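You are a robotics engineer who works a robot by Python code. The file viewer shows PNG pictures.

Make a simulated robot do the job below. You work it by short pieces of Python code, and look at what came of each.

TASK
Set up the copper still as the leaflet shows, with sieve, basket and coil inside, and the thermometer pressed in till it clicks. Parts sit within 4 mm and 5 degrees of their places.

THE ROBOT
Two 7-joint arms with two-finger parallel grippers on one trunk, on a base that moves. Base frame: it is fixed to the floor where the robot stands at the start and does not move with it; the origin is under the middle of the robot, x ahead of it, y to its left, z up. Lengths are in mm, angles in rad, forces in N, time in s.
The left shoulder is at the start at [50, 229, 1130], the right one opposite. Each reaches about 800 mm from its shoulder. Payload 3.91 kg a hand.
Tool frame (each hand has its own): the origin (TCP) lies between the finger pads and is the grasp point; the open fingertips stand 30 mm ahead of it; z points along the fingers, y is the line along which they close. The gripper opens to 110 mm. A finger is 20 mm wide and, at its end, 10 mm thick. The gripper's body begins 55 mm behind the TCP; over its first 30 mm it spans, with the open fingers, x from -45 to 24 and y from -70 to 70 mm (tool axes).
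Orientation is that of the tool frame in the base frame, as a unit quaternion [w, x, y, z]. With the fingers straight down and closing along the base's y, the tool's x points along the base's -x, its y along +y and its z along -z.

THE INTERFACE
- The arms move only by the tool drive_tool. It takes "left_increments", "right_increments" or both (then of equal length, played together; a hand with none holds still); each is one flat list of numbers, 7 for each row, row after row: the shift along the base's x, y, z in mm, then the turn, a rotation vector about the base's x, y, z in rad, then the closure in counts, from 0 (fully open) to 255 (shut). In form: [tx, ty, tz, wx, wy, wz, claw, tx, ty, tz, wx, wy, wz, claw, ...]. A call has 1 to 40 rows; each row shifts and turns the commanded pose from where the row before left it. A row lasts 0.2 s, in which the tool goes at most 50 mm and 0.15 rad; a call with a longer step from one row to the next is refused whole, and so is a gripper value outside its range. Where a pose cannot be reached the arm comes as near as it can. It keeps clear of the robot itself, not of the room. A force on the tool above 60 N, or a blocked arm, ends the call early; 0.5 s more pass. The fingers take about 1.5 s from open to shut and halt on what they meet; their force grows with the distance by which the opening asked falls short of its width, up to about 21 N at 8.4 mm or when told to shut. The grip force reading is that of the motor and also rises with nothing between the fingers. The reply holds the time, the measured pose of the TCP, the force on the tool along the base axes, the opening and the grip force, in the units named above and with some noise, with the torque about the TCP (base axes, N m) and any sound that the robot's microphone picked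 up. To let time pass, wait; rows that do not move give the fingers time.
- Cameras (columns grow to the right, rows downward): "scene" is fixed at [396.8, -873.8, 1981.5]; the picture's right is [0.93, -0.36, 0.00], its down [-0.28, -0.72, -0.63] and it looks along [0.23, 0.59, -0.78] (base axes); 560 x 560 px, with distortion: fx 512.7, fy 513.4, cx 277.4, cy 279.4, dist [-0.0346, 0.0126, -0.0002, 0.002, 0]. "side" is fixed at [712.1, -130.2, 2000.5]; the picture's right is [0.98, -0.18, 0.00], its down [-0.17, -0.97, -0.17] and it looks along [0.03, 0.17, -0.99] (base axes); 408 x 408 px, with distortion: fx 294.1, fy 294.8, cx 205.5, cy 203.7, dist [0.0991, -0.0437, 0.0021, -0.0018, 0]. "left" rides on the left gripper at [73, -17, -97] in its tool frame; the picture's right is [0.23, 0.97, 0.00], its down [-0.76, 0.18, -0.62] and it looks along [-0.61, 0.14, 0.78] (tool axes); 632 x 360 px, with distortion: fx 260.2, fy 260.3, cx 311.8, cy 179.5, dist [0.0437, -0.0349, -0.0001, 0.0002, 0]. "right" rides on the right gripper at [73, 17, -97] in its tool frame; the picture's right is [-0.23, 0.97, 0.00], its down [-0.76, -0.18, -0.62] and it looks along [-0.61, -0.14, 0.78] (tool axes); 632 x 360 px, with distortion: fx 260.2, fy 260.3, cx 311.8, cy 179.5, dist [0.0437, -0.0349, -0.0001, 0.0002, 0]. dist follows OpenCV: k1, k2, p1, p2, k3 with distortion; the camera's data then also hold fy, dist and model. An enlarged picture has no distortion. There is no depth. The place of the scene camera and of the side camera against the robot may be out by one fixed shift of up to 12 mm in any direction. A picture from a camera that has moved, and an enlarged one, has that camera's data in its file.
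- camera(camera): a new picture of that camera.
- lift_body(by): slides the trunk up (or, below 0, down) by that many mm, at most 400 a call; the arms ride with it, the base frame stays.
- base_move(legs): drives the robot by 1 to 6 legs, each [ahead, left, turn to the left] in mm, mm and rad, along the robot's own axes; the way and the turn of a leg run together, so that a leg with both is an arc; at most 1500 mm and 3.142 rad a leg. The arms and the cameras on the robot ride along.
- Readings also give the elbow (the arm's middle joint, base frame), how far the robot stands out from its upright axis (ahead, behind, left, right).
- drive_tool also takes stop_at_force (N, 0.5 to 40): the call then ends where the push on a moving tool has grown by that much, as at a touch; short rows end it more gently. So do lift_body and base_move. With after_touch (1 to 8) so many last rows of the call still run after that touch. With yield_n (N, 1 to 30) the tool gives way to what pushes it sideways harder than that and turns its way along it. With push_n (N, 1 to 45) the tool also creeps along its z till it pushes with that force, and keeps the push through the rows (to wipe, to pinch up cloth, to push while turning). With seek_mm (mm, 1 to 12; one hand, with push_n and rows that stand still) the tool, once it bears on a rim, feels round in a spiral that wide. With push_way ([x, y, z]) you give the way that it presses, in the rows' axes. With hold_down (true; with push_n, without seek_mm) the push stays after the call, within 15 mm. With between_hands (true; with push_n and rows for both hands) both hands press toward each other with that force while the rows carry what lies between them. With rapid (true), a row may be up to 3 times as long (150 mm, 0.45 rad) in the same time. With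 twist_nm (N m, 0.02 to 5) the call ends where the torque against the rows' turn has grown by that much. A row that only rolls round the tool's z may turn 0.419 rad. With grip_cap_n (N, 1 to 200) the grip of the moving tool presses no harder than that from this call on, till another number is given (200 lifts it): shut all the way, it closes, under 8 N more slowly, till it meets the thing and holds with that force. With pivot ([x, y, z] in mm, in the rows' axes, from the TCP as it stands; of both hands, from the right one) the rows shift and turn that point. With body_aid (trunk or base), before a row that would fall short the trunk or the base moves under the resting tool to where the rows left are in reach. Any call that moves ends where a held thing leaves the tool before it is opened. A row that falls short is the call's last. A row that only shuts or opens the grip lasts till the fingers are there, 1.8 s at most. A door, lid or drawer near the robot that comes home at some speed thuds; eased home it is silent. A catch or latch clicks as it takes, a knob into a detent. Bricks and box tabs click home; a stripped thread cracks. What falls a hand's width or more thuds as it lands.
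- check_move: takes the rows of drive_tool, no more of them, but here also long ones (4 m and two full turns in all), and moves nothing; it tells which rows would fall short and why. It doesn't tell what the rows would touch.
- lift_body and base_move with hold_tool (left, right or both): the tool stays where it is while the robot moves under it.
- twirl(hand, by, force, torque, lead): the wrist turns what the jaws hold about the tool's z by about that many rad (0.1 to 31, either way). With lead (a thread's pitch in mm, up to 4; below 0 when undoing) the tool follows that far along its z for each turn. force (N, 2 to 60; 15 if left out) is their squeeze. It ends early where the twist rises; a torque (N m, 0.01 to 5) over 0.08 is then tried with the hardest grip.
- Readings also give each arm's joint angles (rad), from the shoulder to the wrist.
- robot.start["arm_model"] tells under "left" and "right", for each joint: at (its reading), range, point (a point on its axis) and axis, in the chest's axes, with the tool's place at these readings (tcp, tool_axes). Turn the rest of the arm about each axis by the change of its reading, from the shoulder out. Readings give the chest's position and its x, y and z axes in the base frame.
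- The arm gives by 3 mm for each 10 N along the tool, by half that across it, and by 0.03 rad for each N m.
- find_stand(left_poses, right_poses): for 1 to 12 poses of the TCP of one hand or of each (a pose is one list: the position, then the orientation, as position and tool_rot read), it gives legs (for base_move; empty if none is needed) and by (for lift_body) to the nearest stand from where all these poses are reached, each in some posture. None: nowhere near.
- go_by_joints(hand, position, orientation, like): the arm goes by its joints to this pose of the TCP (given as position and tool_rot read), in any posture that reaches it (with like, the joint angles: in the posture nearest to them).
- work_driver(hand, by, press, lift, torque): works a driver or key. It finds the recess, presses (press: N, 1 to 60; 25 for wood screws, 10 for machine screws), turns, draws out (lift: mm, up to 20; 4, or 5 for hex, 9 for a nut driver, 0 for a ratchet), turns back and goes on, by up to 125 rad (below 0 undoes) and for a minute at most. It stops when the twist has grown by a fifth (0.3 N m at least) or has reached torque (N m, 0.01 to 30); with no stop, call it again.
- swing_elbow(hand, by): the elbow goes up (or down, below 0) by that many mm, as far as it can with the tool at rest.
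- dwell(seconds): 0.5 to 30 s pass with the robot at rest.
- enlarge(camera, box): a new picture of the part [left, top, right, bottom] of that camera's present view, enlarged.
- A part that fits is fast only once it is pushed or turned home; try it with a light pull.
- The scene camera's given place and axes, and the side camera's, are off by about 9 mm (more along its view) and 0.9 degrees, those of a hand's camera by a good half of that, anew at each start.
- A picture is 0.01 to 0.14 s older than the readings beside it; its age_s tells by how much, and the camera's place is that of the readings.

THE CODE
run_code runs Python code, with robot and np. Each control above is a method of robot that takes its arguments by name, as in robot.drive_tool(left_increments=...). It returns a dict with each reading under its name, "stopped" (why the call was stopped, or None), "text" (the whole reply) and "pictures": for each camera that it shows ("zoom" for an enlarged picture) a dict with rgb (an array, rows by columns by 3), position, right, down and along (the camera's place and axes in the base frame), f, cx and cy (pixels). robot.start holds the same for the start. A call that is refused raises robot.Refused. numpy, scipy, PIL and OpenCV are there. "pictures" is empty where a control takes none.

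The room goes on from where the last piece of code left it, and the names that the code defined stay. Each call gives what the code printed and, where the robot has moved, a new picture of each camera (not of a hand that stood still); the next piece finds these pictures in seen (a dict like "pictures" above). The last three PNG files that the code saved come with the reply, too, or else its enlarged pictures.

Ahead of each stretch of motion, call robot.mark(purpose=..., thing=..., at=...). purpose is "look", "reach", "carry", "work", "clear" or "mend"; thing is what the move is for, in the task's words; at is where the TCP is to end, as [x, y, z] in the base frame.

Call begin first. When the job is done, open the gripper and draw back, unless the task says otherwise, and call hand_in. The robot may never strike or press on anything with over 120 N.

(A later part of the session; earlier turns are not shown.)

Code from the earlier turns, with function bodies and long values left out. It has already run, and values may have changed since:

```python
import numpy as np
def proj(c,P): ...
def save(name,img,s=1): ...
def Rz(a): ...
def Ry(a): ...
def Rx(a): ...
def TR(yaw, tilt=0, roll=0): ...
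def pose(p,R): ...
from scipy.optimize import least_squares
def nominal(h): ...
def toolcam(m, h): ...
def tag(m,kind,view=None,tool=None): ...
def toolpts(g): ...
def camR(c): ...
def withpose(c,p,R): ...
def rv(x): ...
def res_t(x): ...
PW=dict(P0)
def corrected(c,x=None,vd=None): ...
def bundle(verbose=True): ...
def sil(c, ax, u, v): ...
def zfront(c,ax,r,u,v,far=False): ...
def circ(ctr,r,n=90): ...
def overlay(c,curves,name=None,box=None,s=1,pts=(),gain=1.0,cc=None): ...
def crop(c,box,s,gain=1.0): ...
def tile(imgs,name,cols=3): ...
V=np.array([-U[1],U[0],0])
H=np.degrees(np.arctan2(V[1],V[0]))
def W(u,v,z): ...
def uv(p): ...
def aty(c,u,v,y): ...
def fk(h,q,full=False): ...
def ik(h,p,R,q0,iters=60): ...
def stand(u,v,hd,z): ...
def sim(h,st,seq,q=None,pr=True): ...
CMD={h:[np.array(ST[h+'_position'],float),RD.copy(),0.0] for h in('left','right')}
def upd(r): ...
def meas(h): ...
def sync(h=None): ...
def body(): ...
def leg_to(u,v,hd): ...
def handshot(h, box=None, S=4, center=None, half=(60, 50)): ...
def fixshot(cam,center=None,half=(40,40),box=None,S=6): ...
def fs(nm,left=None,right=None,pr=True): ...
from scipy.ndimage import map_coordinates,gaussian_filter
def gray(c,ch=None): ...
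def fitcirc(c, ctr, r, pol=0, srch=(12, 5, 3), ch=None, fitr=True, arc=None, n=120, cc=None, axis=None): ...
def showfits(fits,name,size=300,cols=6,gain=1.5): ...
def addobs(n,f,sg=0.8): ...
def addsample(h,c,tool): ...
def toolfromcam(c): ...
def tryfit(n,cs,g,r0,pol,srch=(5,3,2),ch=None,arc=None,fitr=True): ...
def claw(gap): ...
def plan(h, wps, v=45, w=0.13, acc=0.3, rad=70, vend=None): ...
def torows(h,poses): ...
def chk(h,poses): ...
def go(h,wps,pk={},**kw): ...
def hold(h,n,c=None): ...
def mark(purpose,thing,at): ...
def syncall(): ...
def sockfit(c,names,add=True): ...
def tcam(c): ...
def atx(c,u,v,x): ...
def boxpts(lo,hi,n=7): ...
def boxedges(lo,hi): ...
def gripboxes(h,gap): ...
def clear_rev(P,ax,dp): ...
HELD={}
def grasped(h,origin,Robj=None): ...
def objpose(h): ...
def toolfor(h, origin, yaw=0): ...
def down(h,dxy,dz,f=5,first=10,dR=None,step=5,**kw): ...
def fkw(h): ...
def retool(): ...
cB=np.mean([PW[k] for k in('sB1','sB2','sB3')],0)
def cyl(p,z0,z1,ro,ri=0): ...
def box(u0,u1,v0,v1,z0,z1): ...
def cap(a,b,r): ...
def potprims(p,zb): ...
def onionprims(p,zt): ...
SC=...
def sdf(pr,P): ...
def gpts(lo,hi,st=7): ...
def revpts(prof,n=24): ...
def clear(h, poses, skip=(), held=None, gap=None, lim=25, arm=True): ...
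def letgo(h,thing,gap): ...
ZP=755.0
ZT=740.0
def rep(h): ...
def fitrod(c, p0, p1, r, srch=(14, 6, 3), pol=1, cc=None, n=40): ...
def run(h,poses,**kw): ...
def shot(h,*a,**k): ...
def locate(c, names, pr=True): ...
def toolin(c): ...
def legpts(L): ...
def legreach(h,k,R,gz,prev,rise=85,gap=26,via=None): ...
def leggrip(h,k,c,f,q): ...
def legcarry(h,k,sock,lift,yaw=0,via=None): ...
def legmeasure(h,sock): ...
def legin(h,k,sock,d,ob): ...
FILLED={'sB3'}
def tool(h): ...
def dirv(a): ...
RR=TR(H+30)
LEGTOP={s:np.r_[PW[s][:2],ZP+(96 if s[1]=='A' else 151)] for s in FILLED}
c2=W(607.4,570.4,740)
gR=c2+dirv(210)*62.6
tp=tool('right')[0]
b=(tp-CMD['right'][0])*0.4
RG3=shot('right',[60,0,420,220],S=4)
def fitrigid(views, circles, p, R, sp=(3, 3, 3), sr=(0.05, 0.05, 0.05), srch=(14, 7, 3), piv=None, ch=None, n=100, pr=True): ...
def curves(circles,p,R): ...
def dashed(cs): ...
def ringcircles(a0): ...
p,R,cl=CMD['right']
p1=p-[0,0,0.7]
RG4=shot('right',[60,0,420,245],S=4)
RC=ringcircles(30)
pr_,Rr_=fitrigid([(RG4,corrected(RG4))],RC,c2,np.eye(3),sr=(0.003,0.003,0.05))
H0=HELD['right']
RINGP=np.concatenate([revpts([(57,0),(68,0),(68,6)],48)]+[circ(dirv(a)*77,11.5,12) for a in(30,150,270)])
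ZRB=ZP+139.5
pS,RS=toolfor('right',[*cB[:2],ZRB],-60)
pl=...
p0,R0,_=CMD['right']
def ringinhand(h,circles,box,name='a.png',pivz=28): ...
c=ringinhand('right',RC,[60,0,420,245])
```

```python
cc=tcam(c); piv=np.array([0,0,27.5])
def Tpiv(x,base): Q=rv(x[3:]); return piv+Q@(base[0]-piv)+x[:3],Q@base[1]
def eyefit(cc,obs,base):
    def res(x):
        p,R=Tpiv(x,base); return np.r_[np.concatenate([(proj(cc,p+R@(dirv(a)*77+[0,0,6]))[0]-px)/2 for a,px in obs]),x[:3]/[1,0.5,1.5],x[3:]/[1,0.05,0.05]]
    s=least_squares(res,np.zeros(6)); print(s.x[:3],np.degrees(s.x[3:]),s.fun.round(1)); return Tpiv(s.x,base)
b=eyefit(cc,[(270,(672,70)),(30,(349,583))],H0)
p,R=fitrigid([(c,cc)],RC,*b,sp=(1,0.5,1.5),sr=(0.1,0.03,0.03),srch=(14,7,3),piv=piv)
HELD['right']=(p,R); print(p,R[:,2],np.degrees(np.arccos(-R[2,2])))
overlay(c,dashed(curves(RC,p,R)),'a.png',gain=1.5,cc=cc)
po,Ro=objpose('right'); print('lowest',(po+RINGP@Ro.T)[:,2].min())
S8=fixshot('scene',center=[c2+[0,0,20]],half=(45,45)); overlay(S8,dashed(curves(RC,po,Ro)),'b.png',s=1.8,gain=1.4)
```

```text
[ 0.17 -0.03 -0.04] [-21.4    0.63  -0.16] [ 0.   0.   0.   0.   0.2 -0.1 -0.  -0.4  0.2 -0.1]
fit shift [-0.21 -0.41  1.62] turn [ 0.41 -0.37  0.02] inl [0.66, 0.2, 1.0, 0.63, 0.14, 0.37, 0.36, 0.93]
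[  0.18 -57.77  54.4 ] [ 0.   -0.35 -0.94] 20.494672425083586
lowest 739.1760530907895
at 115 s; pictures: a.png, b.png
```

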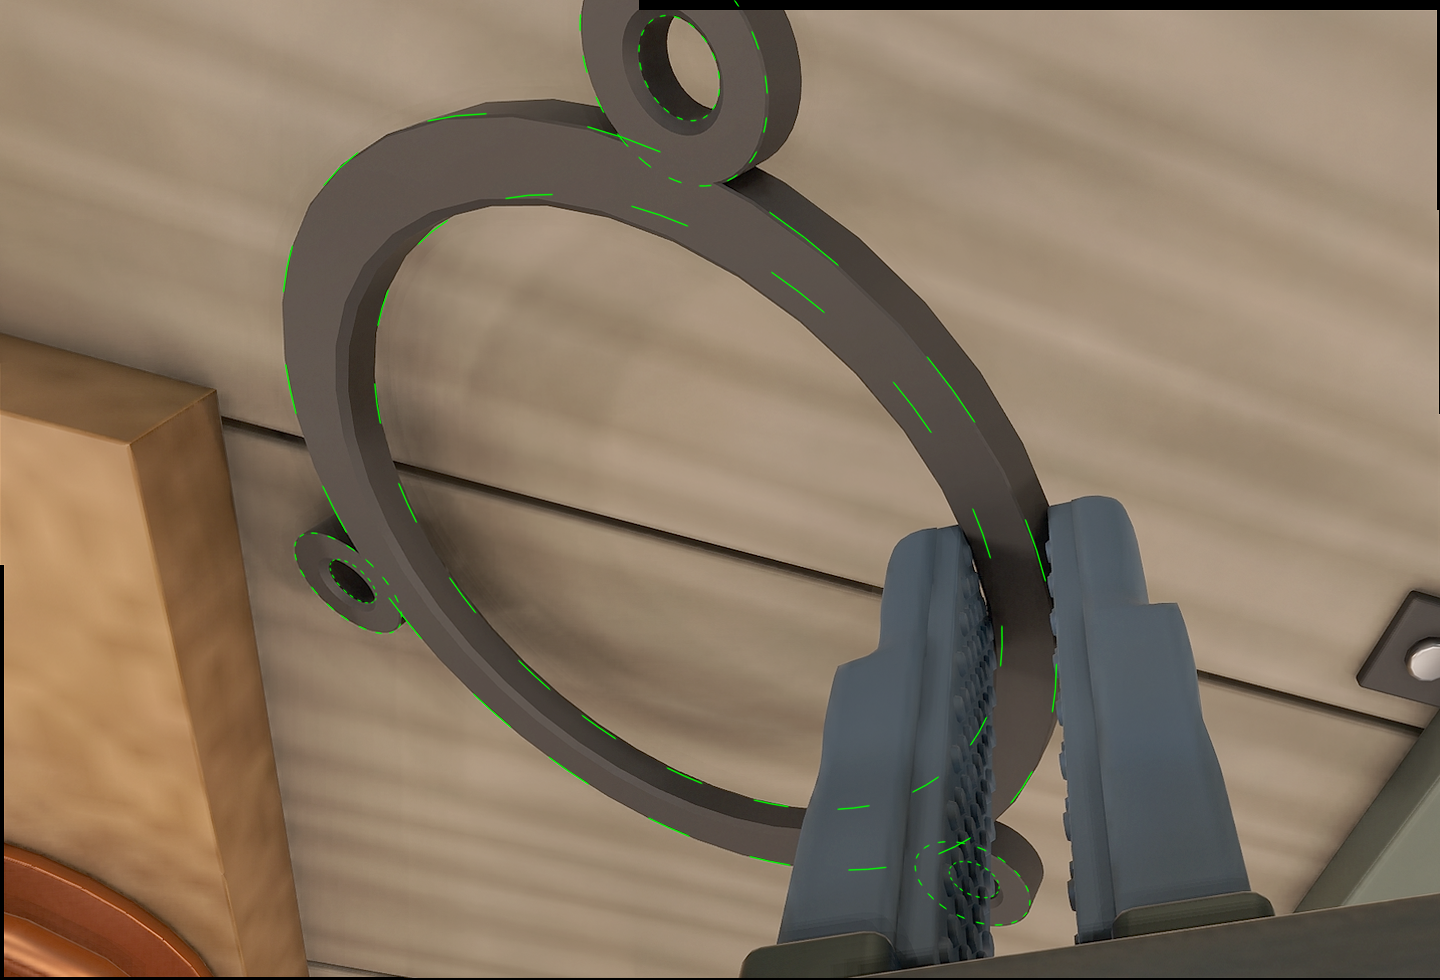

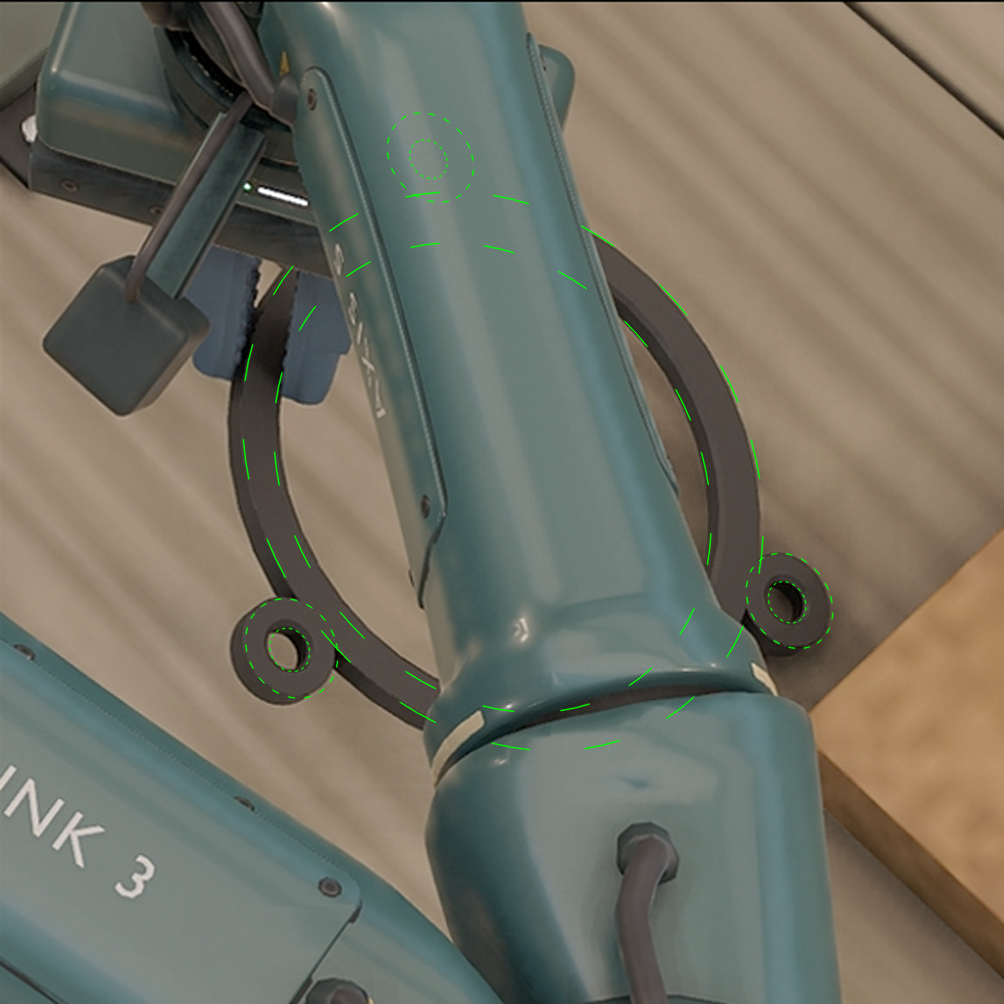

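```python
gE=c2+W(0.5,0.5,0)+dirv(150)*72.9; gE[2]=770.4; RE=TR(H-30)
mark('mend','ring',gE)
p0,R0,_=CMD['right']
run('right',plan('right',[(p0-[0,0,54],None,None)],v=18)+[(p0-[0,0,54],R0,claw(24))],check=False); HELD.pop('right')
SC['ring2']=[cyl(c2,ZT,746,68,57)]
p0,R0,_=CMD['right']; b=W(0.7,1.5,0.5)
pl=plan('right',[(p0+[0,0,32],R0,None,18),(gE-b+[0,0,34],RE,claw(48),18),(gE-b+[0,0,12],None,None)],v=30,w=0.145,acc=0.4)
clear('right',pl); run('right',pl,settle=1)
RG5=shot('right',[20,0,420,260],S=4)
pr_,Rr_=fitrigid([(RG5,corrected(RG5))],RC,c2+W(0.5,0.5,0),np.eye(3),sp=(5,5,1),sr=(0.003,0.003,0.05),srch=(30,14,7,3))
print(uv(pr_)); overlay(RG5,dashed(curves(RC,pr_,Rr_)),'b.png',gain=1.5)
```

```text
right t 116.7 uvz [553.1 539.4 770.7] d_cmd [ 0.2  0.7 -0.4] rot [-0.46 -0.04  0.09] F [0.7 0.1 0.9] T [0. 0. 0.] gap 24.6 grip 0.0 
clear: fing-ring2 9.5@0.0, fing-table 11.6@1.0
   rows 11 q end [ 1.46  1.38 -1.66  2.23 -1.7   1.44 -1.62] q7 -2.62 -1.62 elbow [ 782.  428. 1015.]
right t 119.7 uvz [545.6 606.8 782.1] d_cmd [1.5 1.  0.2] rot [ 0.09  0.72 -0.15] F [-0.7  0.1 -0.2] T [ 0.04 -0.01  0.03] gap 47.5 grip 0.1 
fit shift [-0.07 -0.74  1.52] turn [0.11 0.16 0.47] inl [0.7, 0.42, 0.14, 0.73, 0.68, 0.73, 1.0, 0.6]
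[608.56 570.56 741.52]
at 120 s; pictures: scene, right, side, b.png
```

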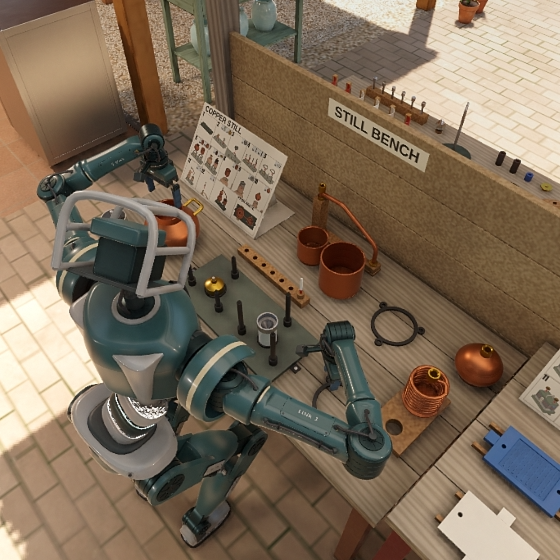

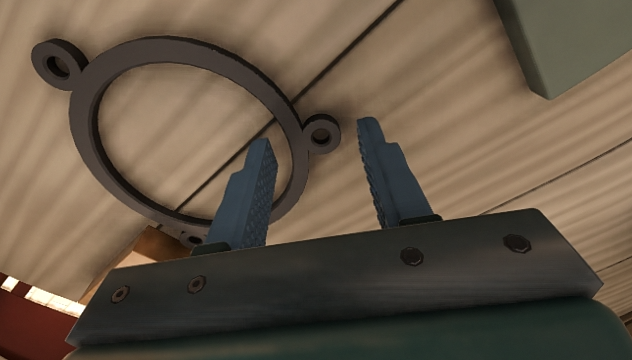

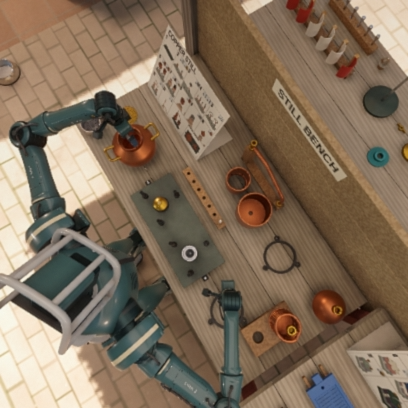

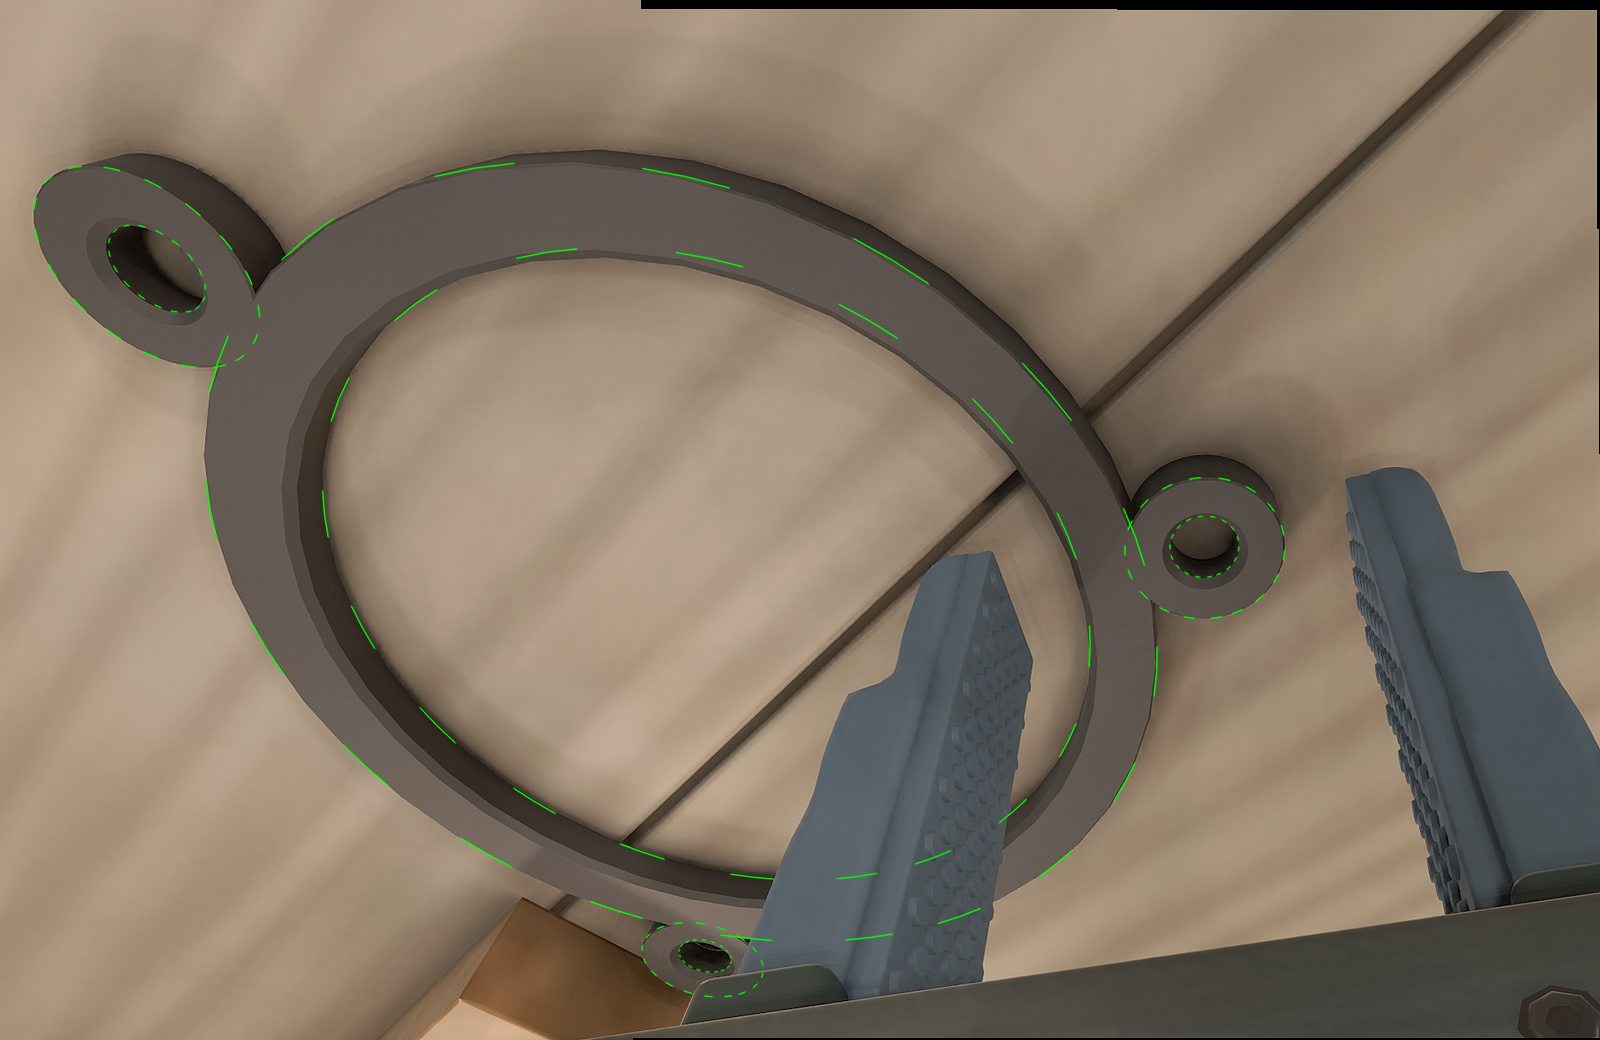

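```python
def relmove(h,c,target,R=None):
    # commanded pose that brings the tool (as this picture has it) to the target
    pt,Rt=toolin(c); p,R0,cl=CMD[h]; return p+(target-pt),(R0 if R is None else R@Rt.T@R0),cl
g=pr_+Rr_@dirv(150)*72.5; g[2]=RG5['tool'][0][2]-11.0
p1,R1_,cl=relmove('right',RG5,g); R1_=rv(-V*np.radians(0.4))@R1_
p0=CMD['right'][0]
run('right',[(p1+[0,0,5],R1_,cl),(p1+[0,0,1.5],R1_,cl),(p1,R1_,cl),(p1,R1_,cl),(p1,R1_,255)],grip_cap_n=200)
RG6=shot('right',[20,0,420,260],S=4)
p_,R_=fitrigid([(RG6,corrected(RG6))],RC,pr_,Rr_,sp=(5,5,1.5),sr=(0.005,0.005,0.05),srch=(24,14,7,3)); grasped('right',p_,R_); H0=HELD['right']; SC.pop('ring2')
pS,RS=toolfor('right',[*cB[:2],ZRB],60); mark('carry','ring',pS)
p0,R0,_=CMD['right']
run('right',plan('right',[(p0+[0,0,50],None,None)],v=25),settle=2)
c=ringinhand('right',RC,[20,0,420,260])
```

```text
right t 121.2 uvz [545.2 606.6 770.8] d_cmd [ 1.1  1.5 -0.1] rot [-0.21  0.5  -0.04] F [ 0.  -0.8  0. ] T [-0.04  0.01  0.08] gap 29.5 grip 20.9 
fit shift [-0.23  0.51 -0.61] turn [ 0.1  -0.25 -0.06] inl [0.54, 0.16, 0.14, 0.67, 0.68, 0.67, 0.5, 1.0]
in tool [ -0.26 -72.43  30.17]
right t 122.7 uvz [545.6 607.7 820.6] d_cmd [ 1.5  2.6 -0.3] rot [ 0.15  0.45 -0.04] F [ 1.  -1.9 -3.3] T [ 0.11  0.19 -0.02] gap 29.3 grip 21.0 
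fit shift [-0.05  0.02  0.02] turn [-0.26  0.44  0.08] inl [0.44, 0.82, 0.5, 0.2, 0.73, 0.93, 0.5, 1.0]
in tool [ -0.19 -72.4   30.51] up axis [ -0.28  -1.03 -99.99]
at 123 s; pictures: scene, right, side, a.png
```

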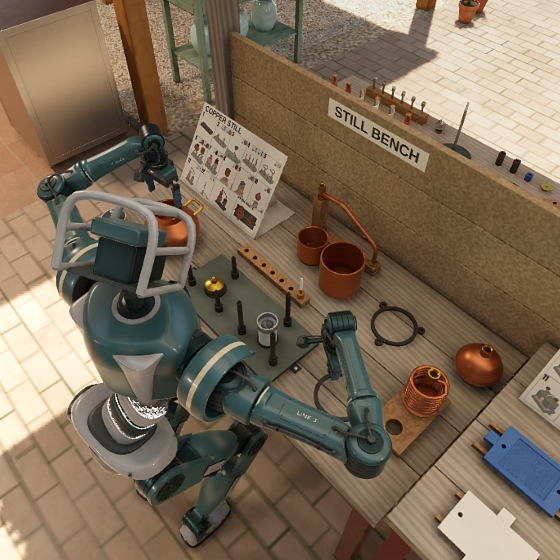

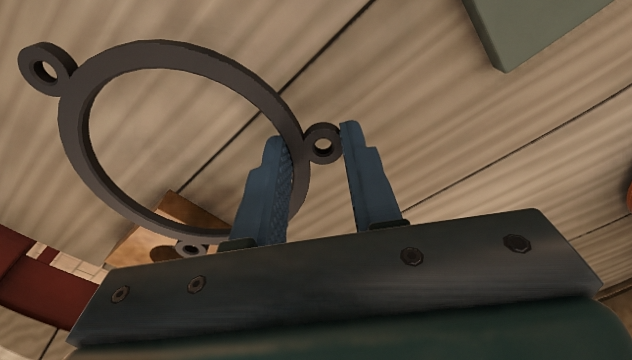

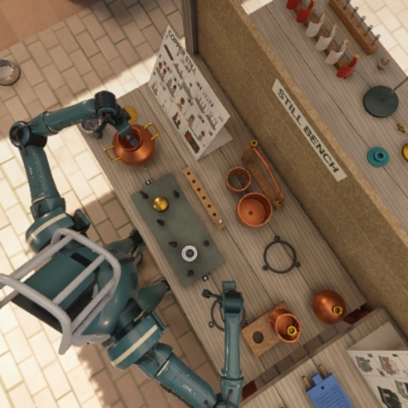

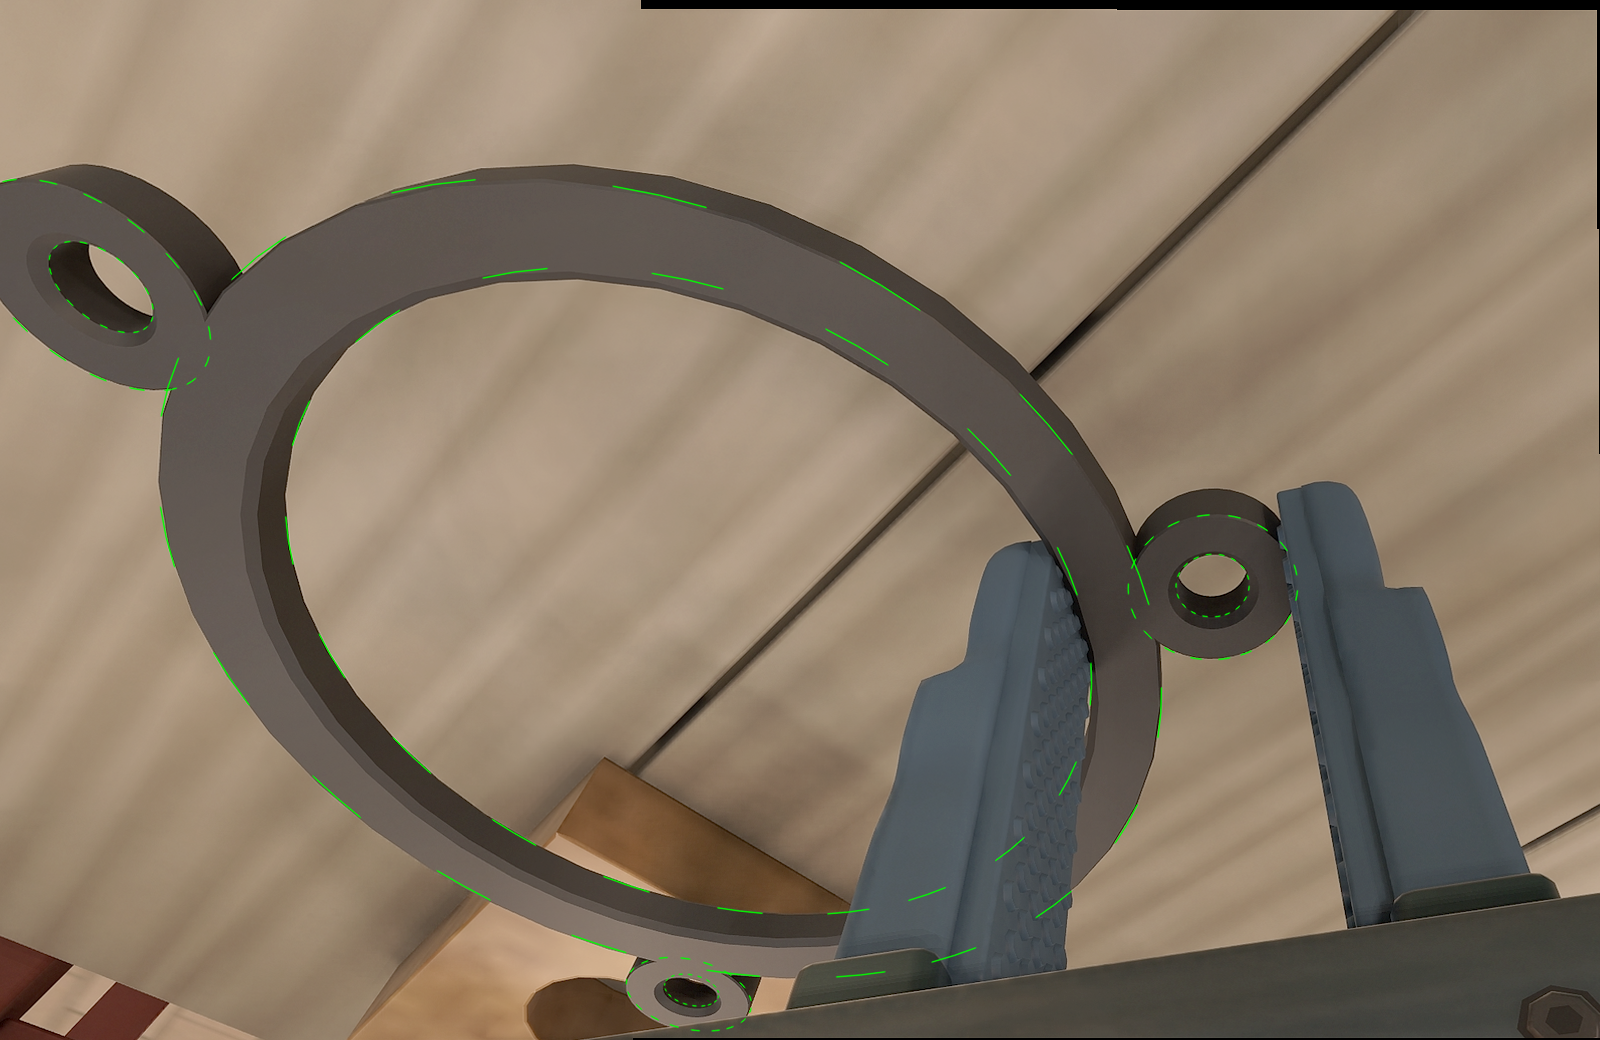

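```python
pS,RS=toolfor('right',[*cB[:2],ZRB],60); p0,R0,_=CMD['right']; mark('carry','ring',pS)
pl=plan('right',[(p0+W(-15,-5,150),None,None,80),(pS+W(25,10,52),RS,None,30),(pS+[0,0,19],None,None)],v=38,w=0.11)
clear('right',pl,held=RINGP,gap=30); run('right',pl,settle=2)
c=ringinhand('right',RC,[0,0,632,260],name=None)
locate(c,[]) 
po,Ro=objpose('right'); print(uv(po),uv(Ro[:,2])*100,np.degrees(np.arctan2(Ro[1,0],Ro[0,0])))
PINB=[LEGTOP[s] for s in('sB1','sB2','sB3')]
overlay(c,dashed(curves(RC,po,Ro))+[circ(p-[0,0,11.5],7) for p in PINB]+[circ(np.r_[PW[s][:2],ZP],12) for s in FILLED],'a.png',gain=1.7,s=0.78,pts=PINB)
S9=fixshot('scene',center=[np.r_[cB[:2],900]],half=(46,46)); overlay(S9,dashed(curves(RC,po,Ro)),'b.png',s=2,gain=1.6,pts=PINB)
T9=fixshot('side',center=[np.r_[cB[:2],900]],half=(33,33)); overlay(T9,dashed(curves(RC,po,Ro)),'c.png',s=2.5,gain=1.6,pts=PINB)
```

```text
clear: fing-l4 7.8@1.0, held-l6 7.8@1.0, held-l5 7.8@1.0, held-l4 8.1@1.0
   rows 15 q end [ 1.8   0.41 -1.41  2.15 -1.26  1.67 -1.75] q7 -1.87 -1.63 elbow [ 560.  608. 1099.]
right t 126.2 uvz [274.8 527.4 942.1] d_cmd [ 0.4  0.9 -1.2] rot [-0.63 -0.04  0.1 ] F [-0.1 -0.7 -2.3] T [-0.1   0.21 -0.02] gap 29.3 grip 21.4 
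fit shift [-0.13 -0.06  0.16] turn [-0.04 -0.11  0.07] inl [0.46, 0.42, 0.5, 0.67, 0.73, 0.77, 1.0, 0.53]
in tool [ -0.23 -72.45  30.72] up axis [ -0.09  -1.09 -99.99]
no sockets
[338.01 563.72 912.02] [  0.25   0.77 100.  ] 60.00350350333786
at 126 s; pictures: scene, right, side, a.png, b.png, c.png
```

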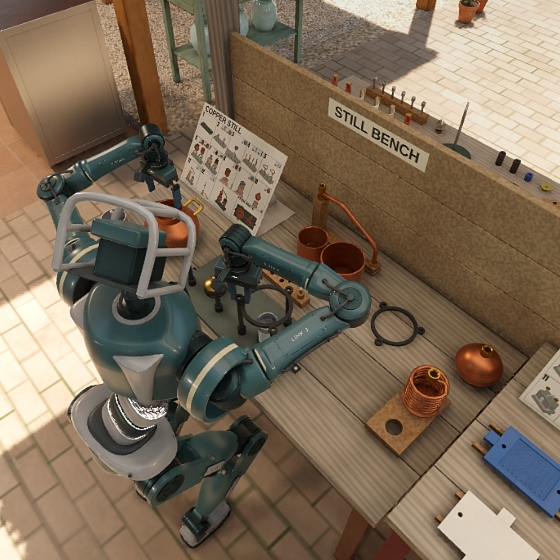

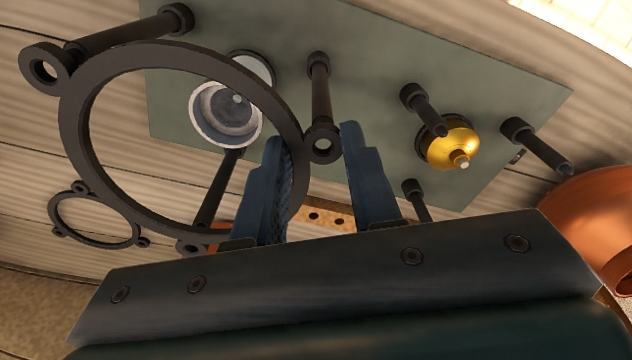

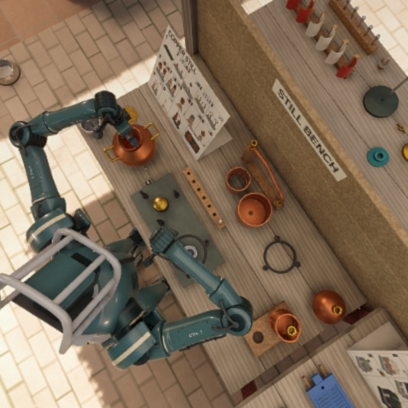

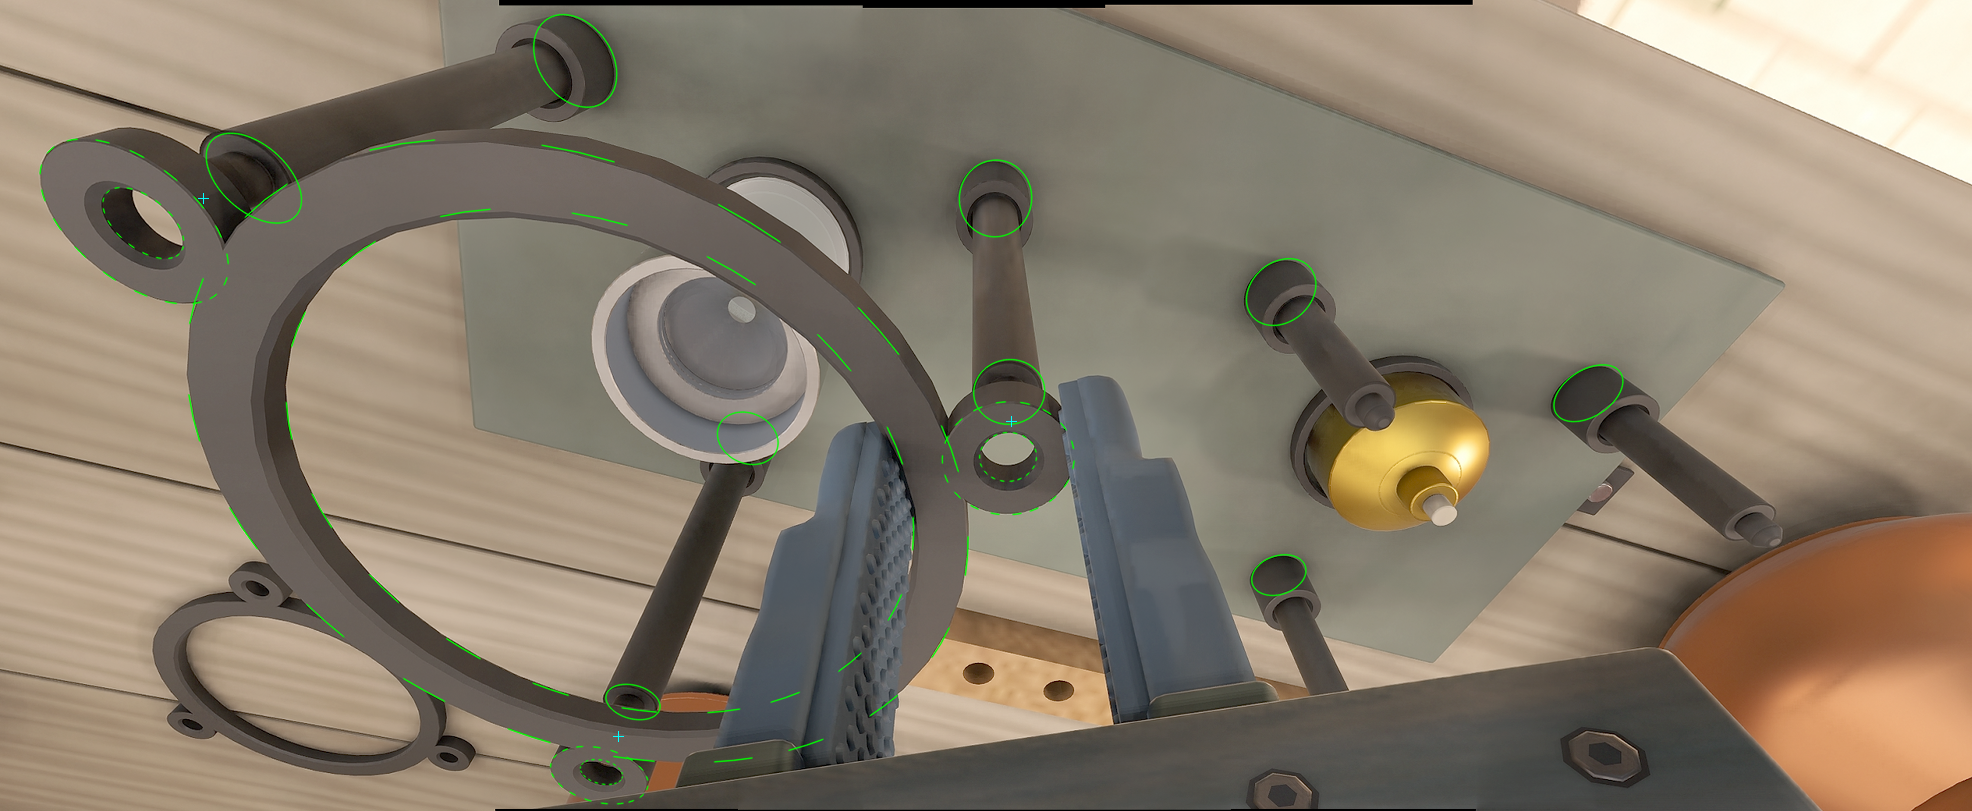

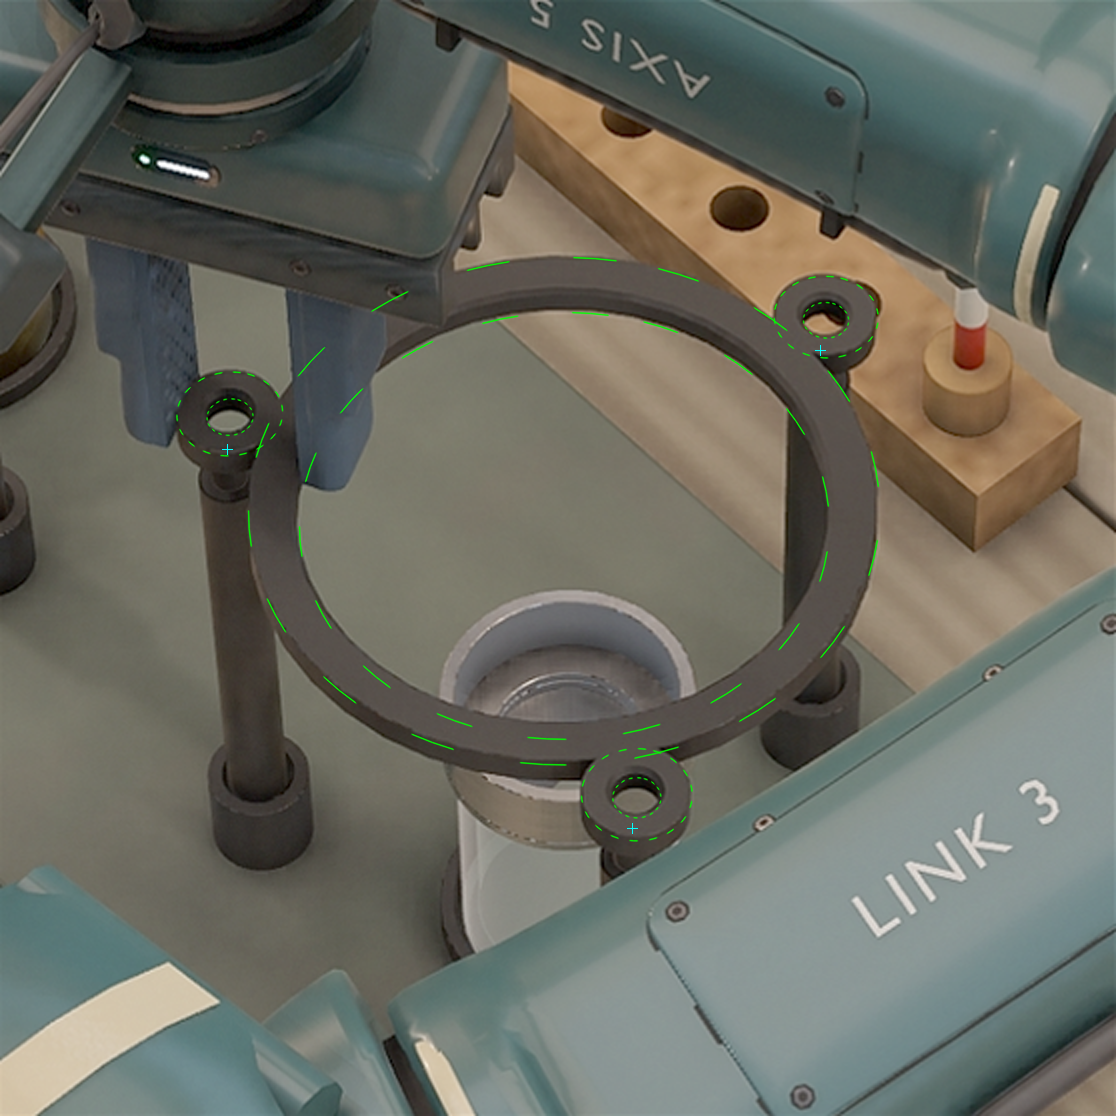

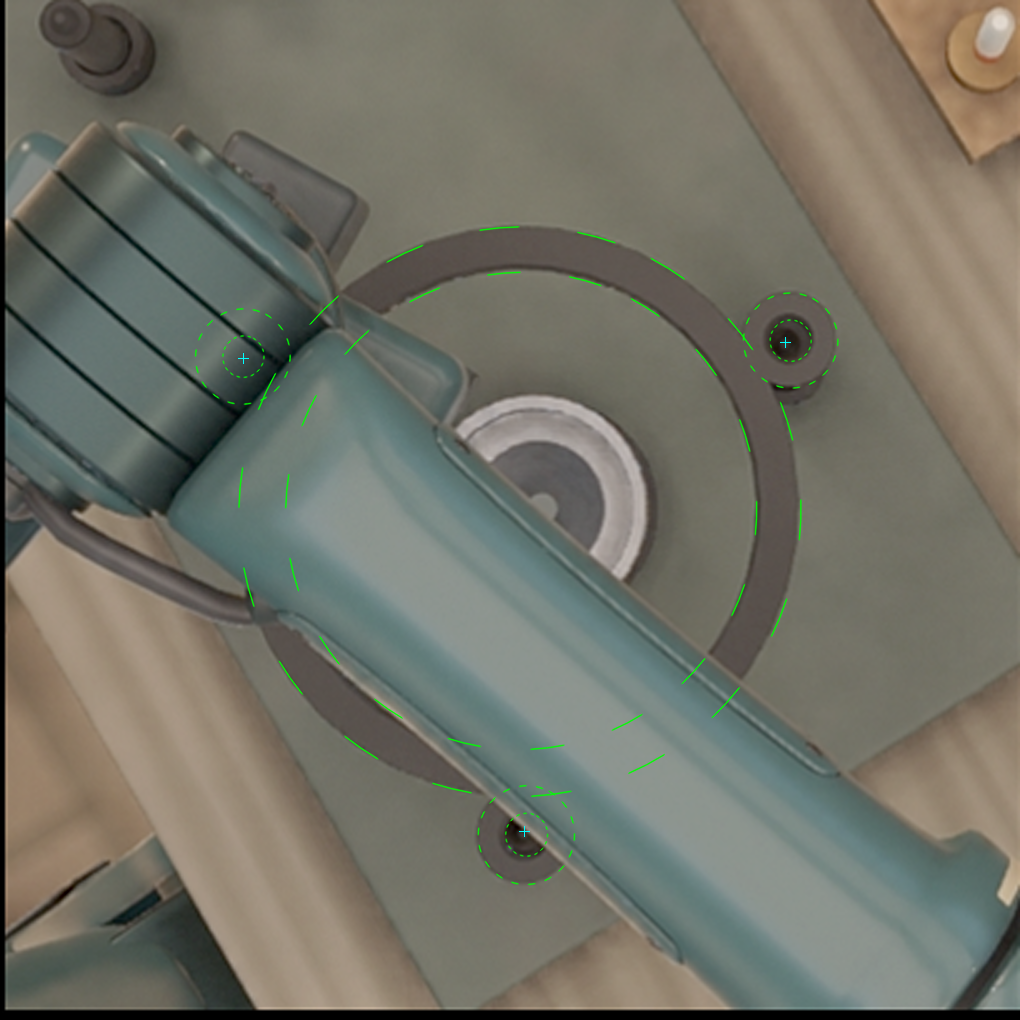

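```python
def seat(h,shift,dz,f,level=0.7,yaw=0,first=5,step=3,est=None,**kw):
    # shift the held thing's origin sideways, level it, and lower it by dz at the most
    po,Ro=est if est is not None else objpose(h); w=np.cross(Ro[:,2],[0,0,1])*level+[0,0,np.radians(yaw)]; Q=rv(w); pt=tool(h)[0]
    dT=(Q-np.eye(3))@(pt-po)+np.array([shift[0],shift[1],0])
    return down(h,dT,dz-dT[2],f=f,first=first,dR=Q,step=step,**kw)
r=seat('right',W(-0.4,-0.8,0),20.5,f=4,step=2.6)
po,Ro=objpose('right'); print(uv(po),uv(Ro[:,2])*100)
c=shot('right',[0,0,420,260],S=4); save('a.png',255*(c['rgb']/255)**0.6)
```

```text
right t 128.6 uvz [273.  528.1 928.3] d_cmd [-0.9  2.5  5.8] rot [-0.47 -0.02  0.1 ] F [ 0.2  0.  -3.4] T [-0.07  0.19 -0.04] gap 29.3 grip 21.2 STOP
    stopped in row 9 (right hand): the force on the tool changed by as much as was asked
[336.56 564.11 898.22] [  0.08   0.03 100.  ]
at 129 s; pictures: scene, right, side, a.png
```

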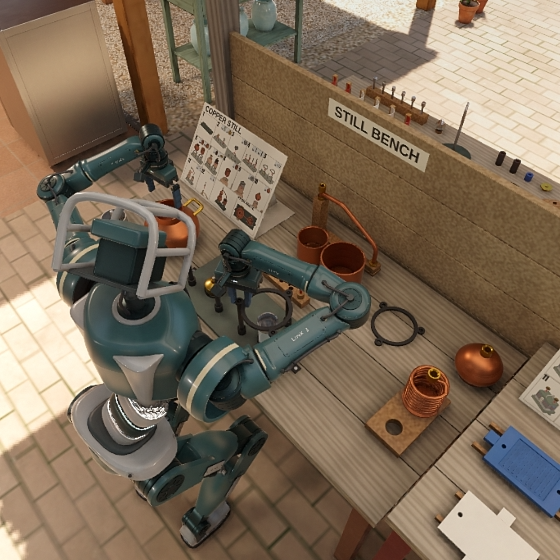

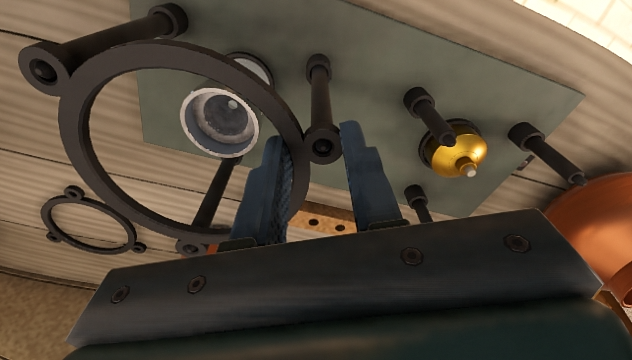

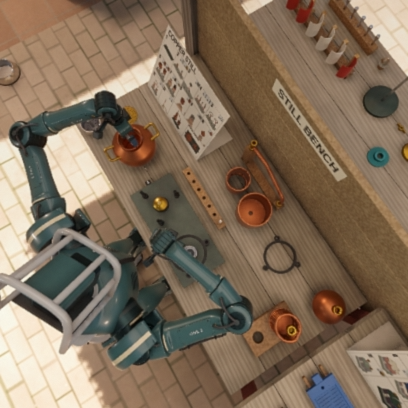

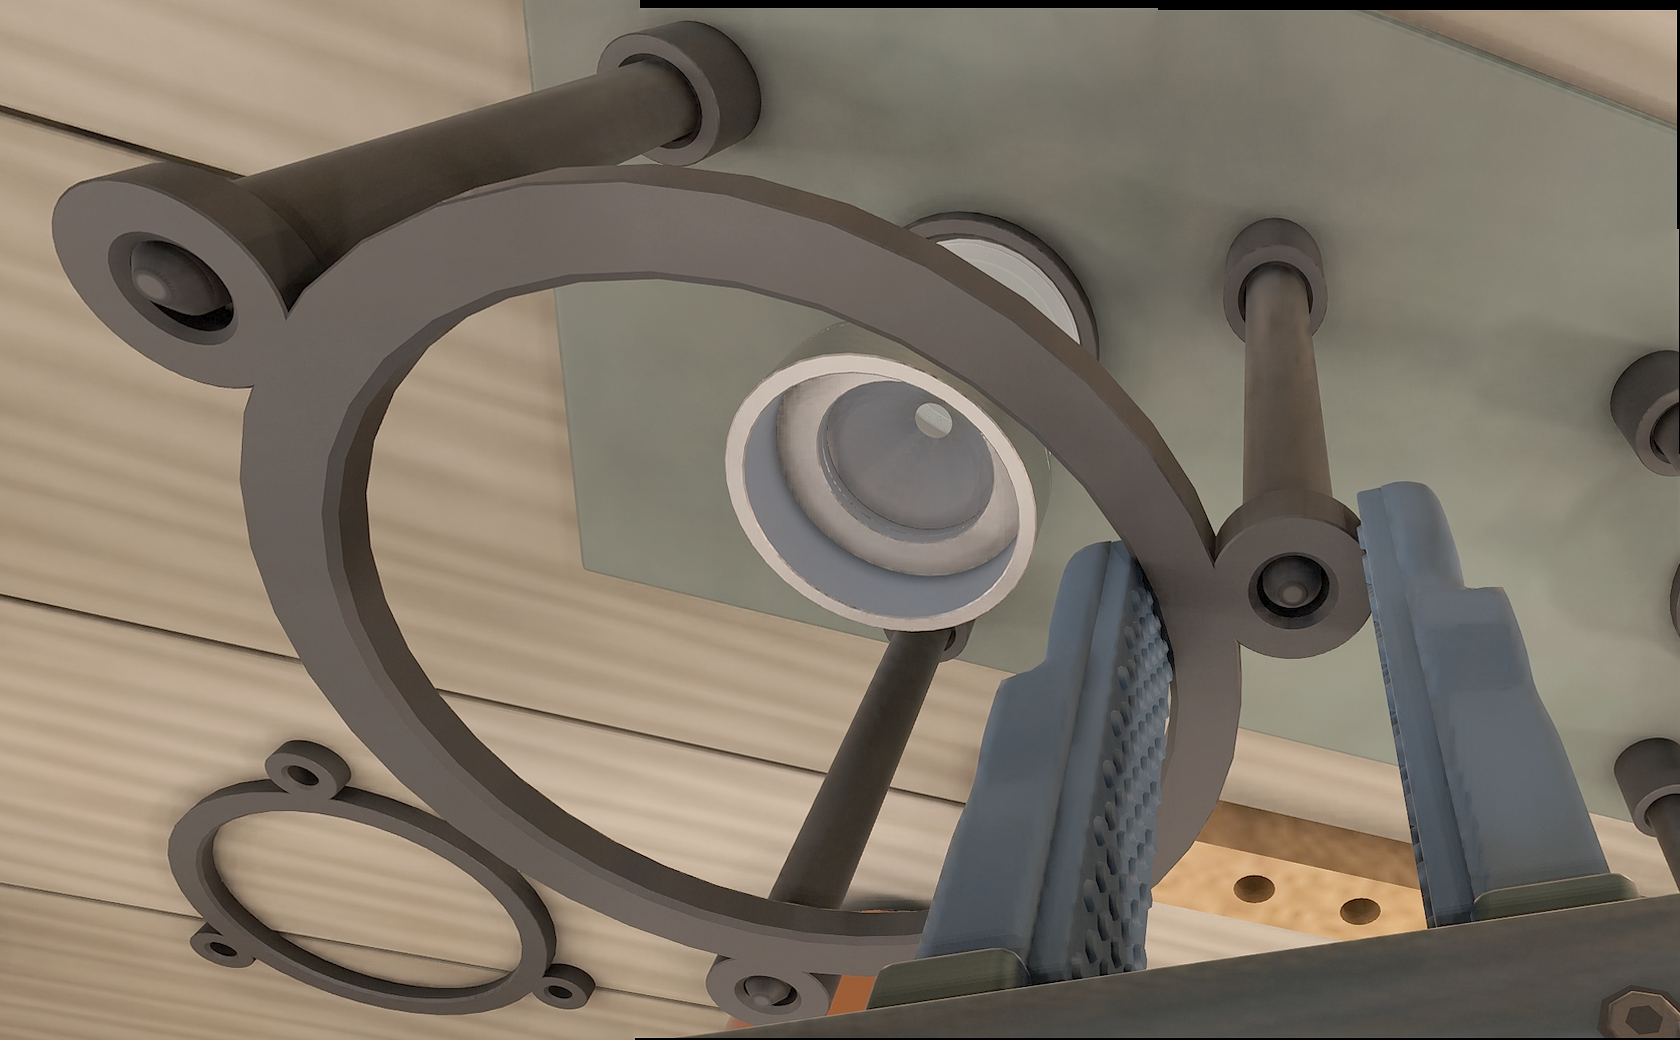

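```python
def ringprims(c,z,a0): return [cyl(c,z,z+6,68,57)]+[cyl(c+dirv(a)*77,z,z+6,11.5) for a in(a0,a0+120,a0+240)]
p,R,cl=CMD['right']; p1=p-[0,0,3.2]+W(0.3,-0.4,0)
run('right',[(p1,R,cl),(p1,R,cl)],check=False); letgo('right','ring',46)
SC['ringB']=ringprims(cB,ZRB,90)
c1=W(543.9,873.0,740); a1=275.0
gE=c1+dirv(a1)*72.5; gE[2]=770.4; RE=TR(H-85)
p0,R0,_=CMD['right']
pl=plan('right',[(p0+[0,0,60],R0,None,30),(gE+W(-45,-45,190),RE,claw(50),100),(gE+[0,0,16],None,None)])
clear('right',pl); mark('reach','ring',gE); run('right',pl,settle=2)
RC1=ringcircles(35)
RG5=shot('right',[230,0,632,260],S=4)
pr_,Rr_=fitrigid([(RG5,corrected(RG5))],RC1,c1,np.eye(3),sp=(5,5,1.5),sr=(0.004,0.004,0.05),srch=(30,14,7,3))
print(uv(pr_)); overlay(RG5,dashed(curves(RC1,pr_,Rr_)),'a.png',gain=1.5)
S9=fixshot('scene',center=[np.r_[cB[:2],900]],half=(46,46)); overlay(S9,dashed(curves(ringcircles(90),np.r_[cB[:2],ZRB],np.eye(3))),'b.png',s=2,gain=1.6)
```

```text
right t 129.1 uvz [272.8 528.  928.3] d_cmd [-1.5  2.8  3.2] rot [-0.37  0.1   0.11] F [0.  0.1 6.6] T [-0.09  0.12  0.01] gap 29.3 grip 20.6 
right t 130.1 uvz [272.6 528.  928.4] d_cmd [-1.6  2.8  3.3] rot [-0.59  0.09  0.1 ] F [0.4 0.6 0.6] T [ 0.03  0.02 -0.02] gap 46.0 grip 0.1 
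clear: fing-ringB 10.6@0.0, fing-ring1 13.0@1.0, fing-l4 13.1@0.0, fing-table 16.1@1.0
   rows 23 q end [ 1.61  0.92 -1.8   1.39 -1.51  1.39 -1.06] q7 -1.77 -0.82 elbow [ 700.  546. 1030.]
right t 135.2 uvz [551.4 802.7 786. ] d_cmd [ 1.1  1.9 -0.4] rot [0.41 0.02 0.31] F [ 0.8 -0.3  0.1] T [0.01 0.02 0.01] gap 49.3 grip 0.0 
fit shift [-0.3  -0.7   0.91] turn [ 0.05  0.06 -0.11] inl [0.69, 0.5, 1.0, 0.7, 0.0, 0.0, 0.91, 0.7]
[544.45 872.46 740.91]
at 135 s; pictures: scene, right, side, a.png, b.png
```

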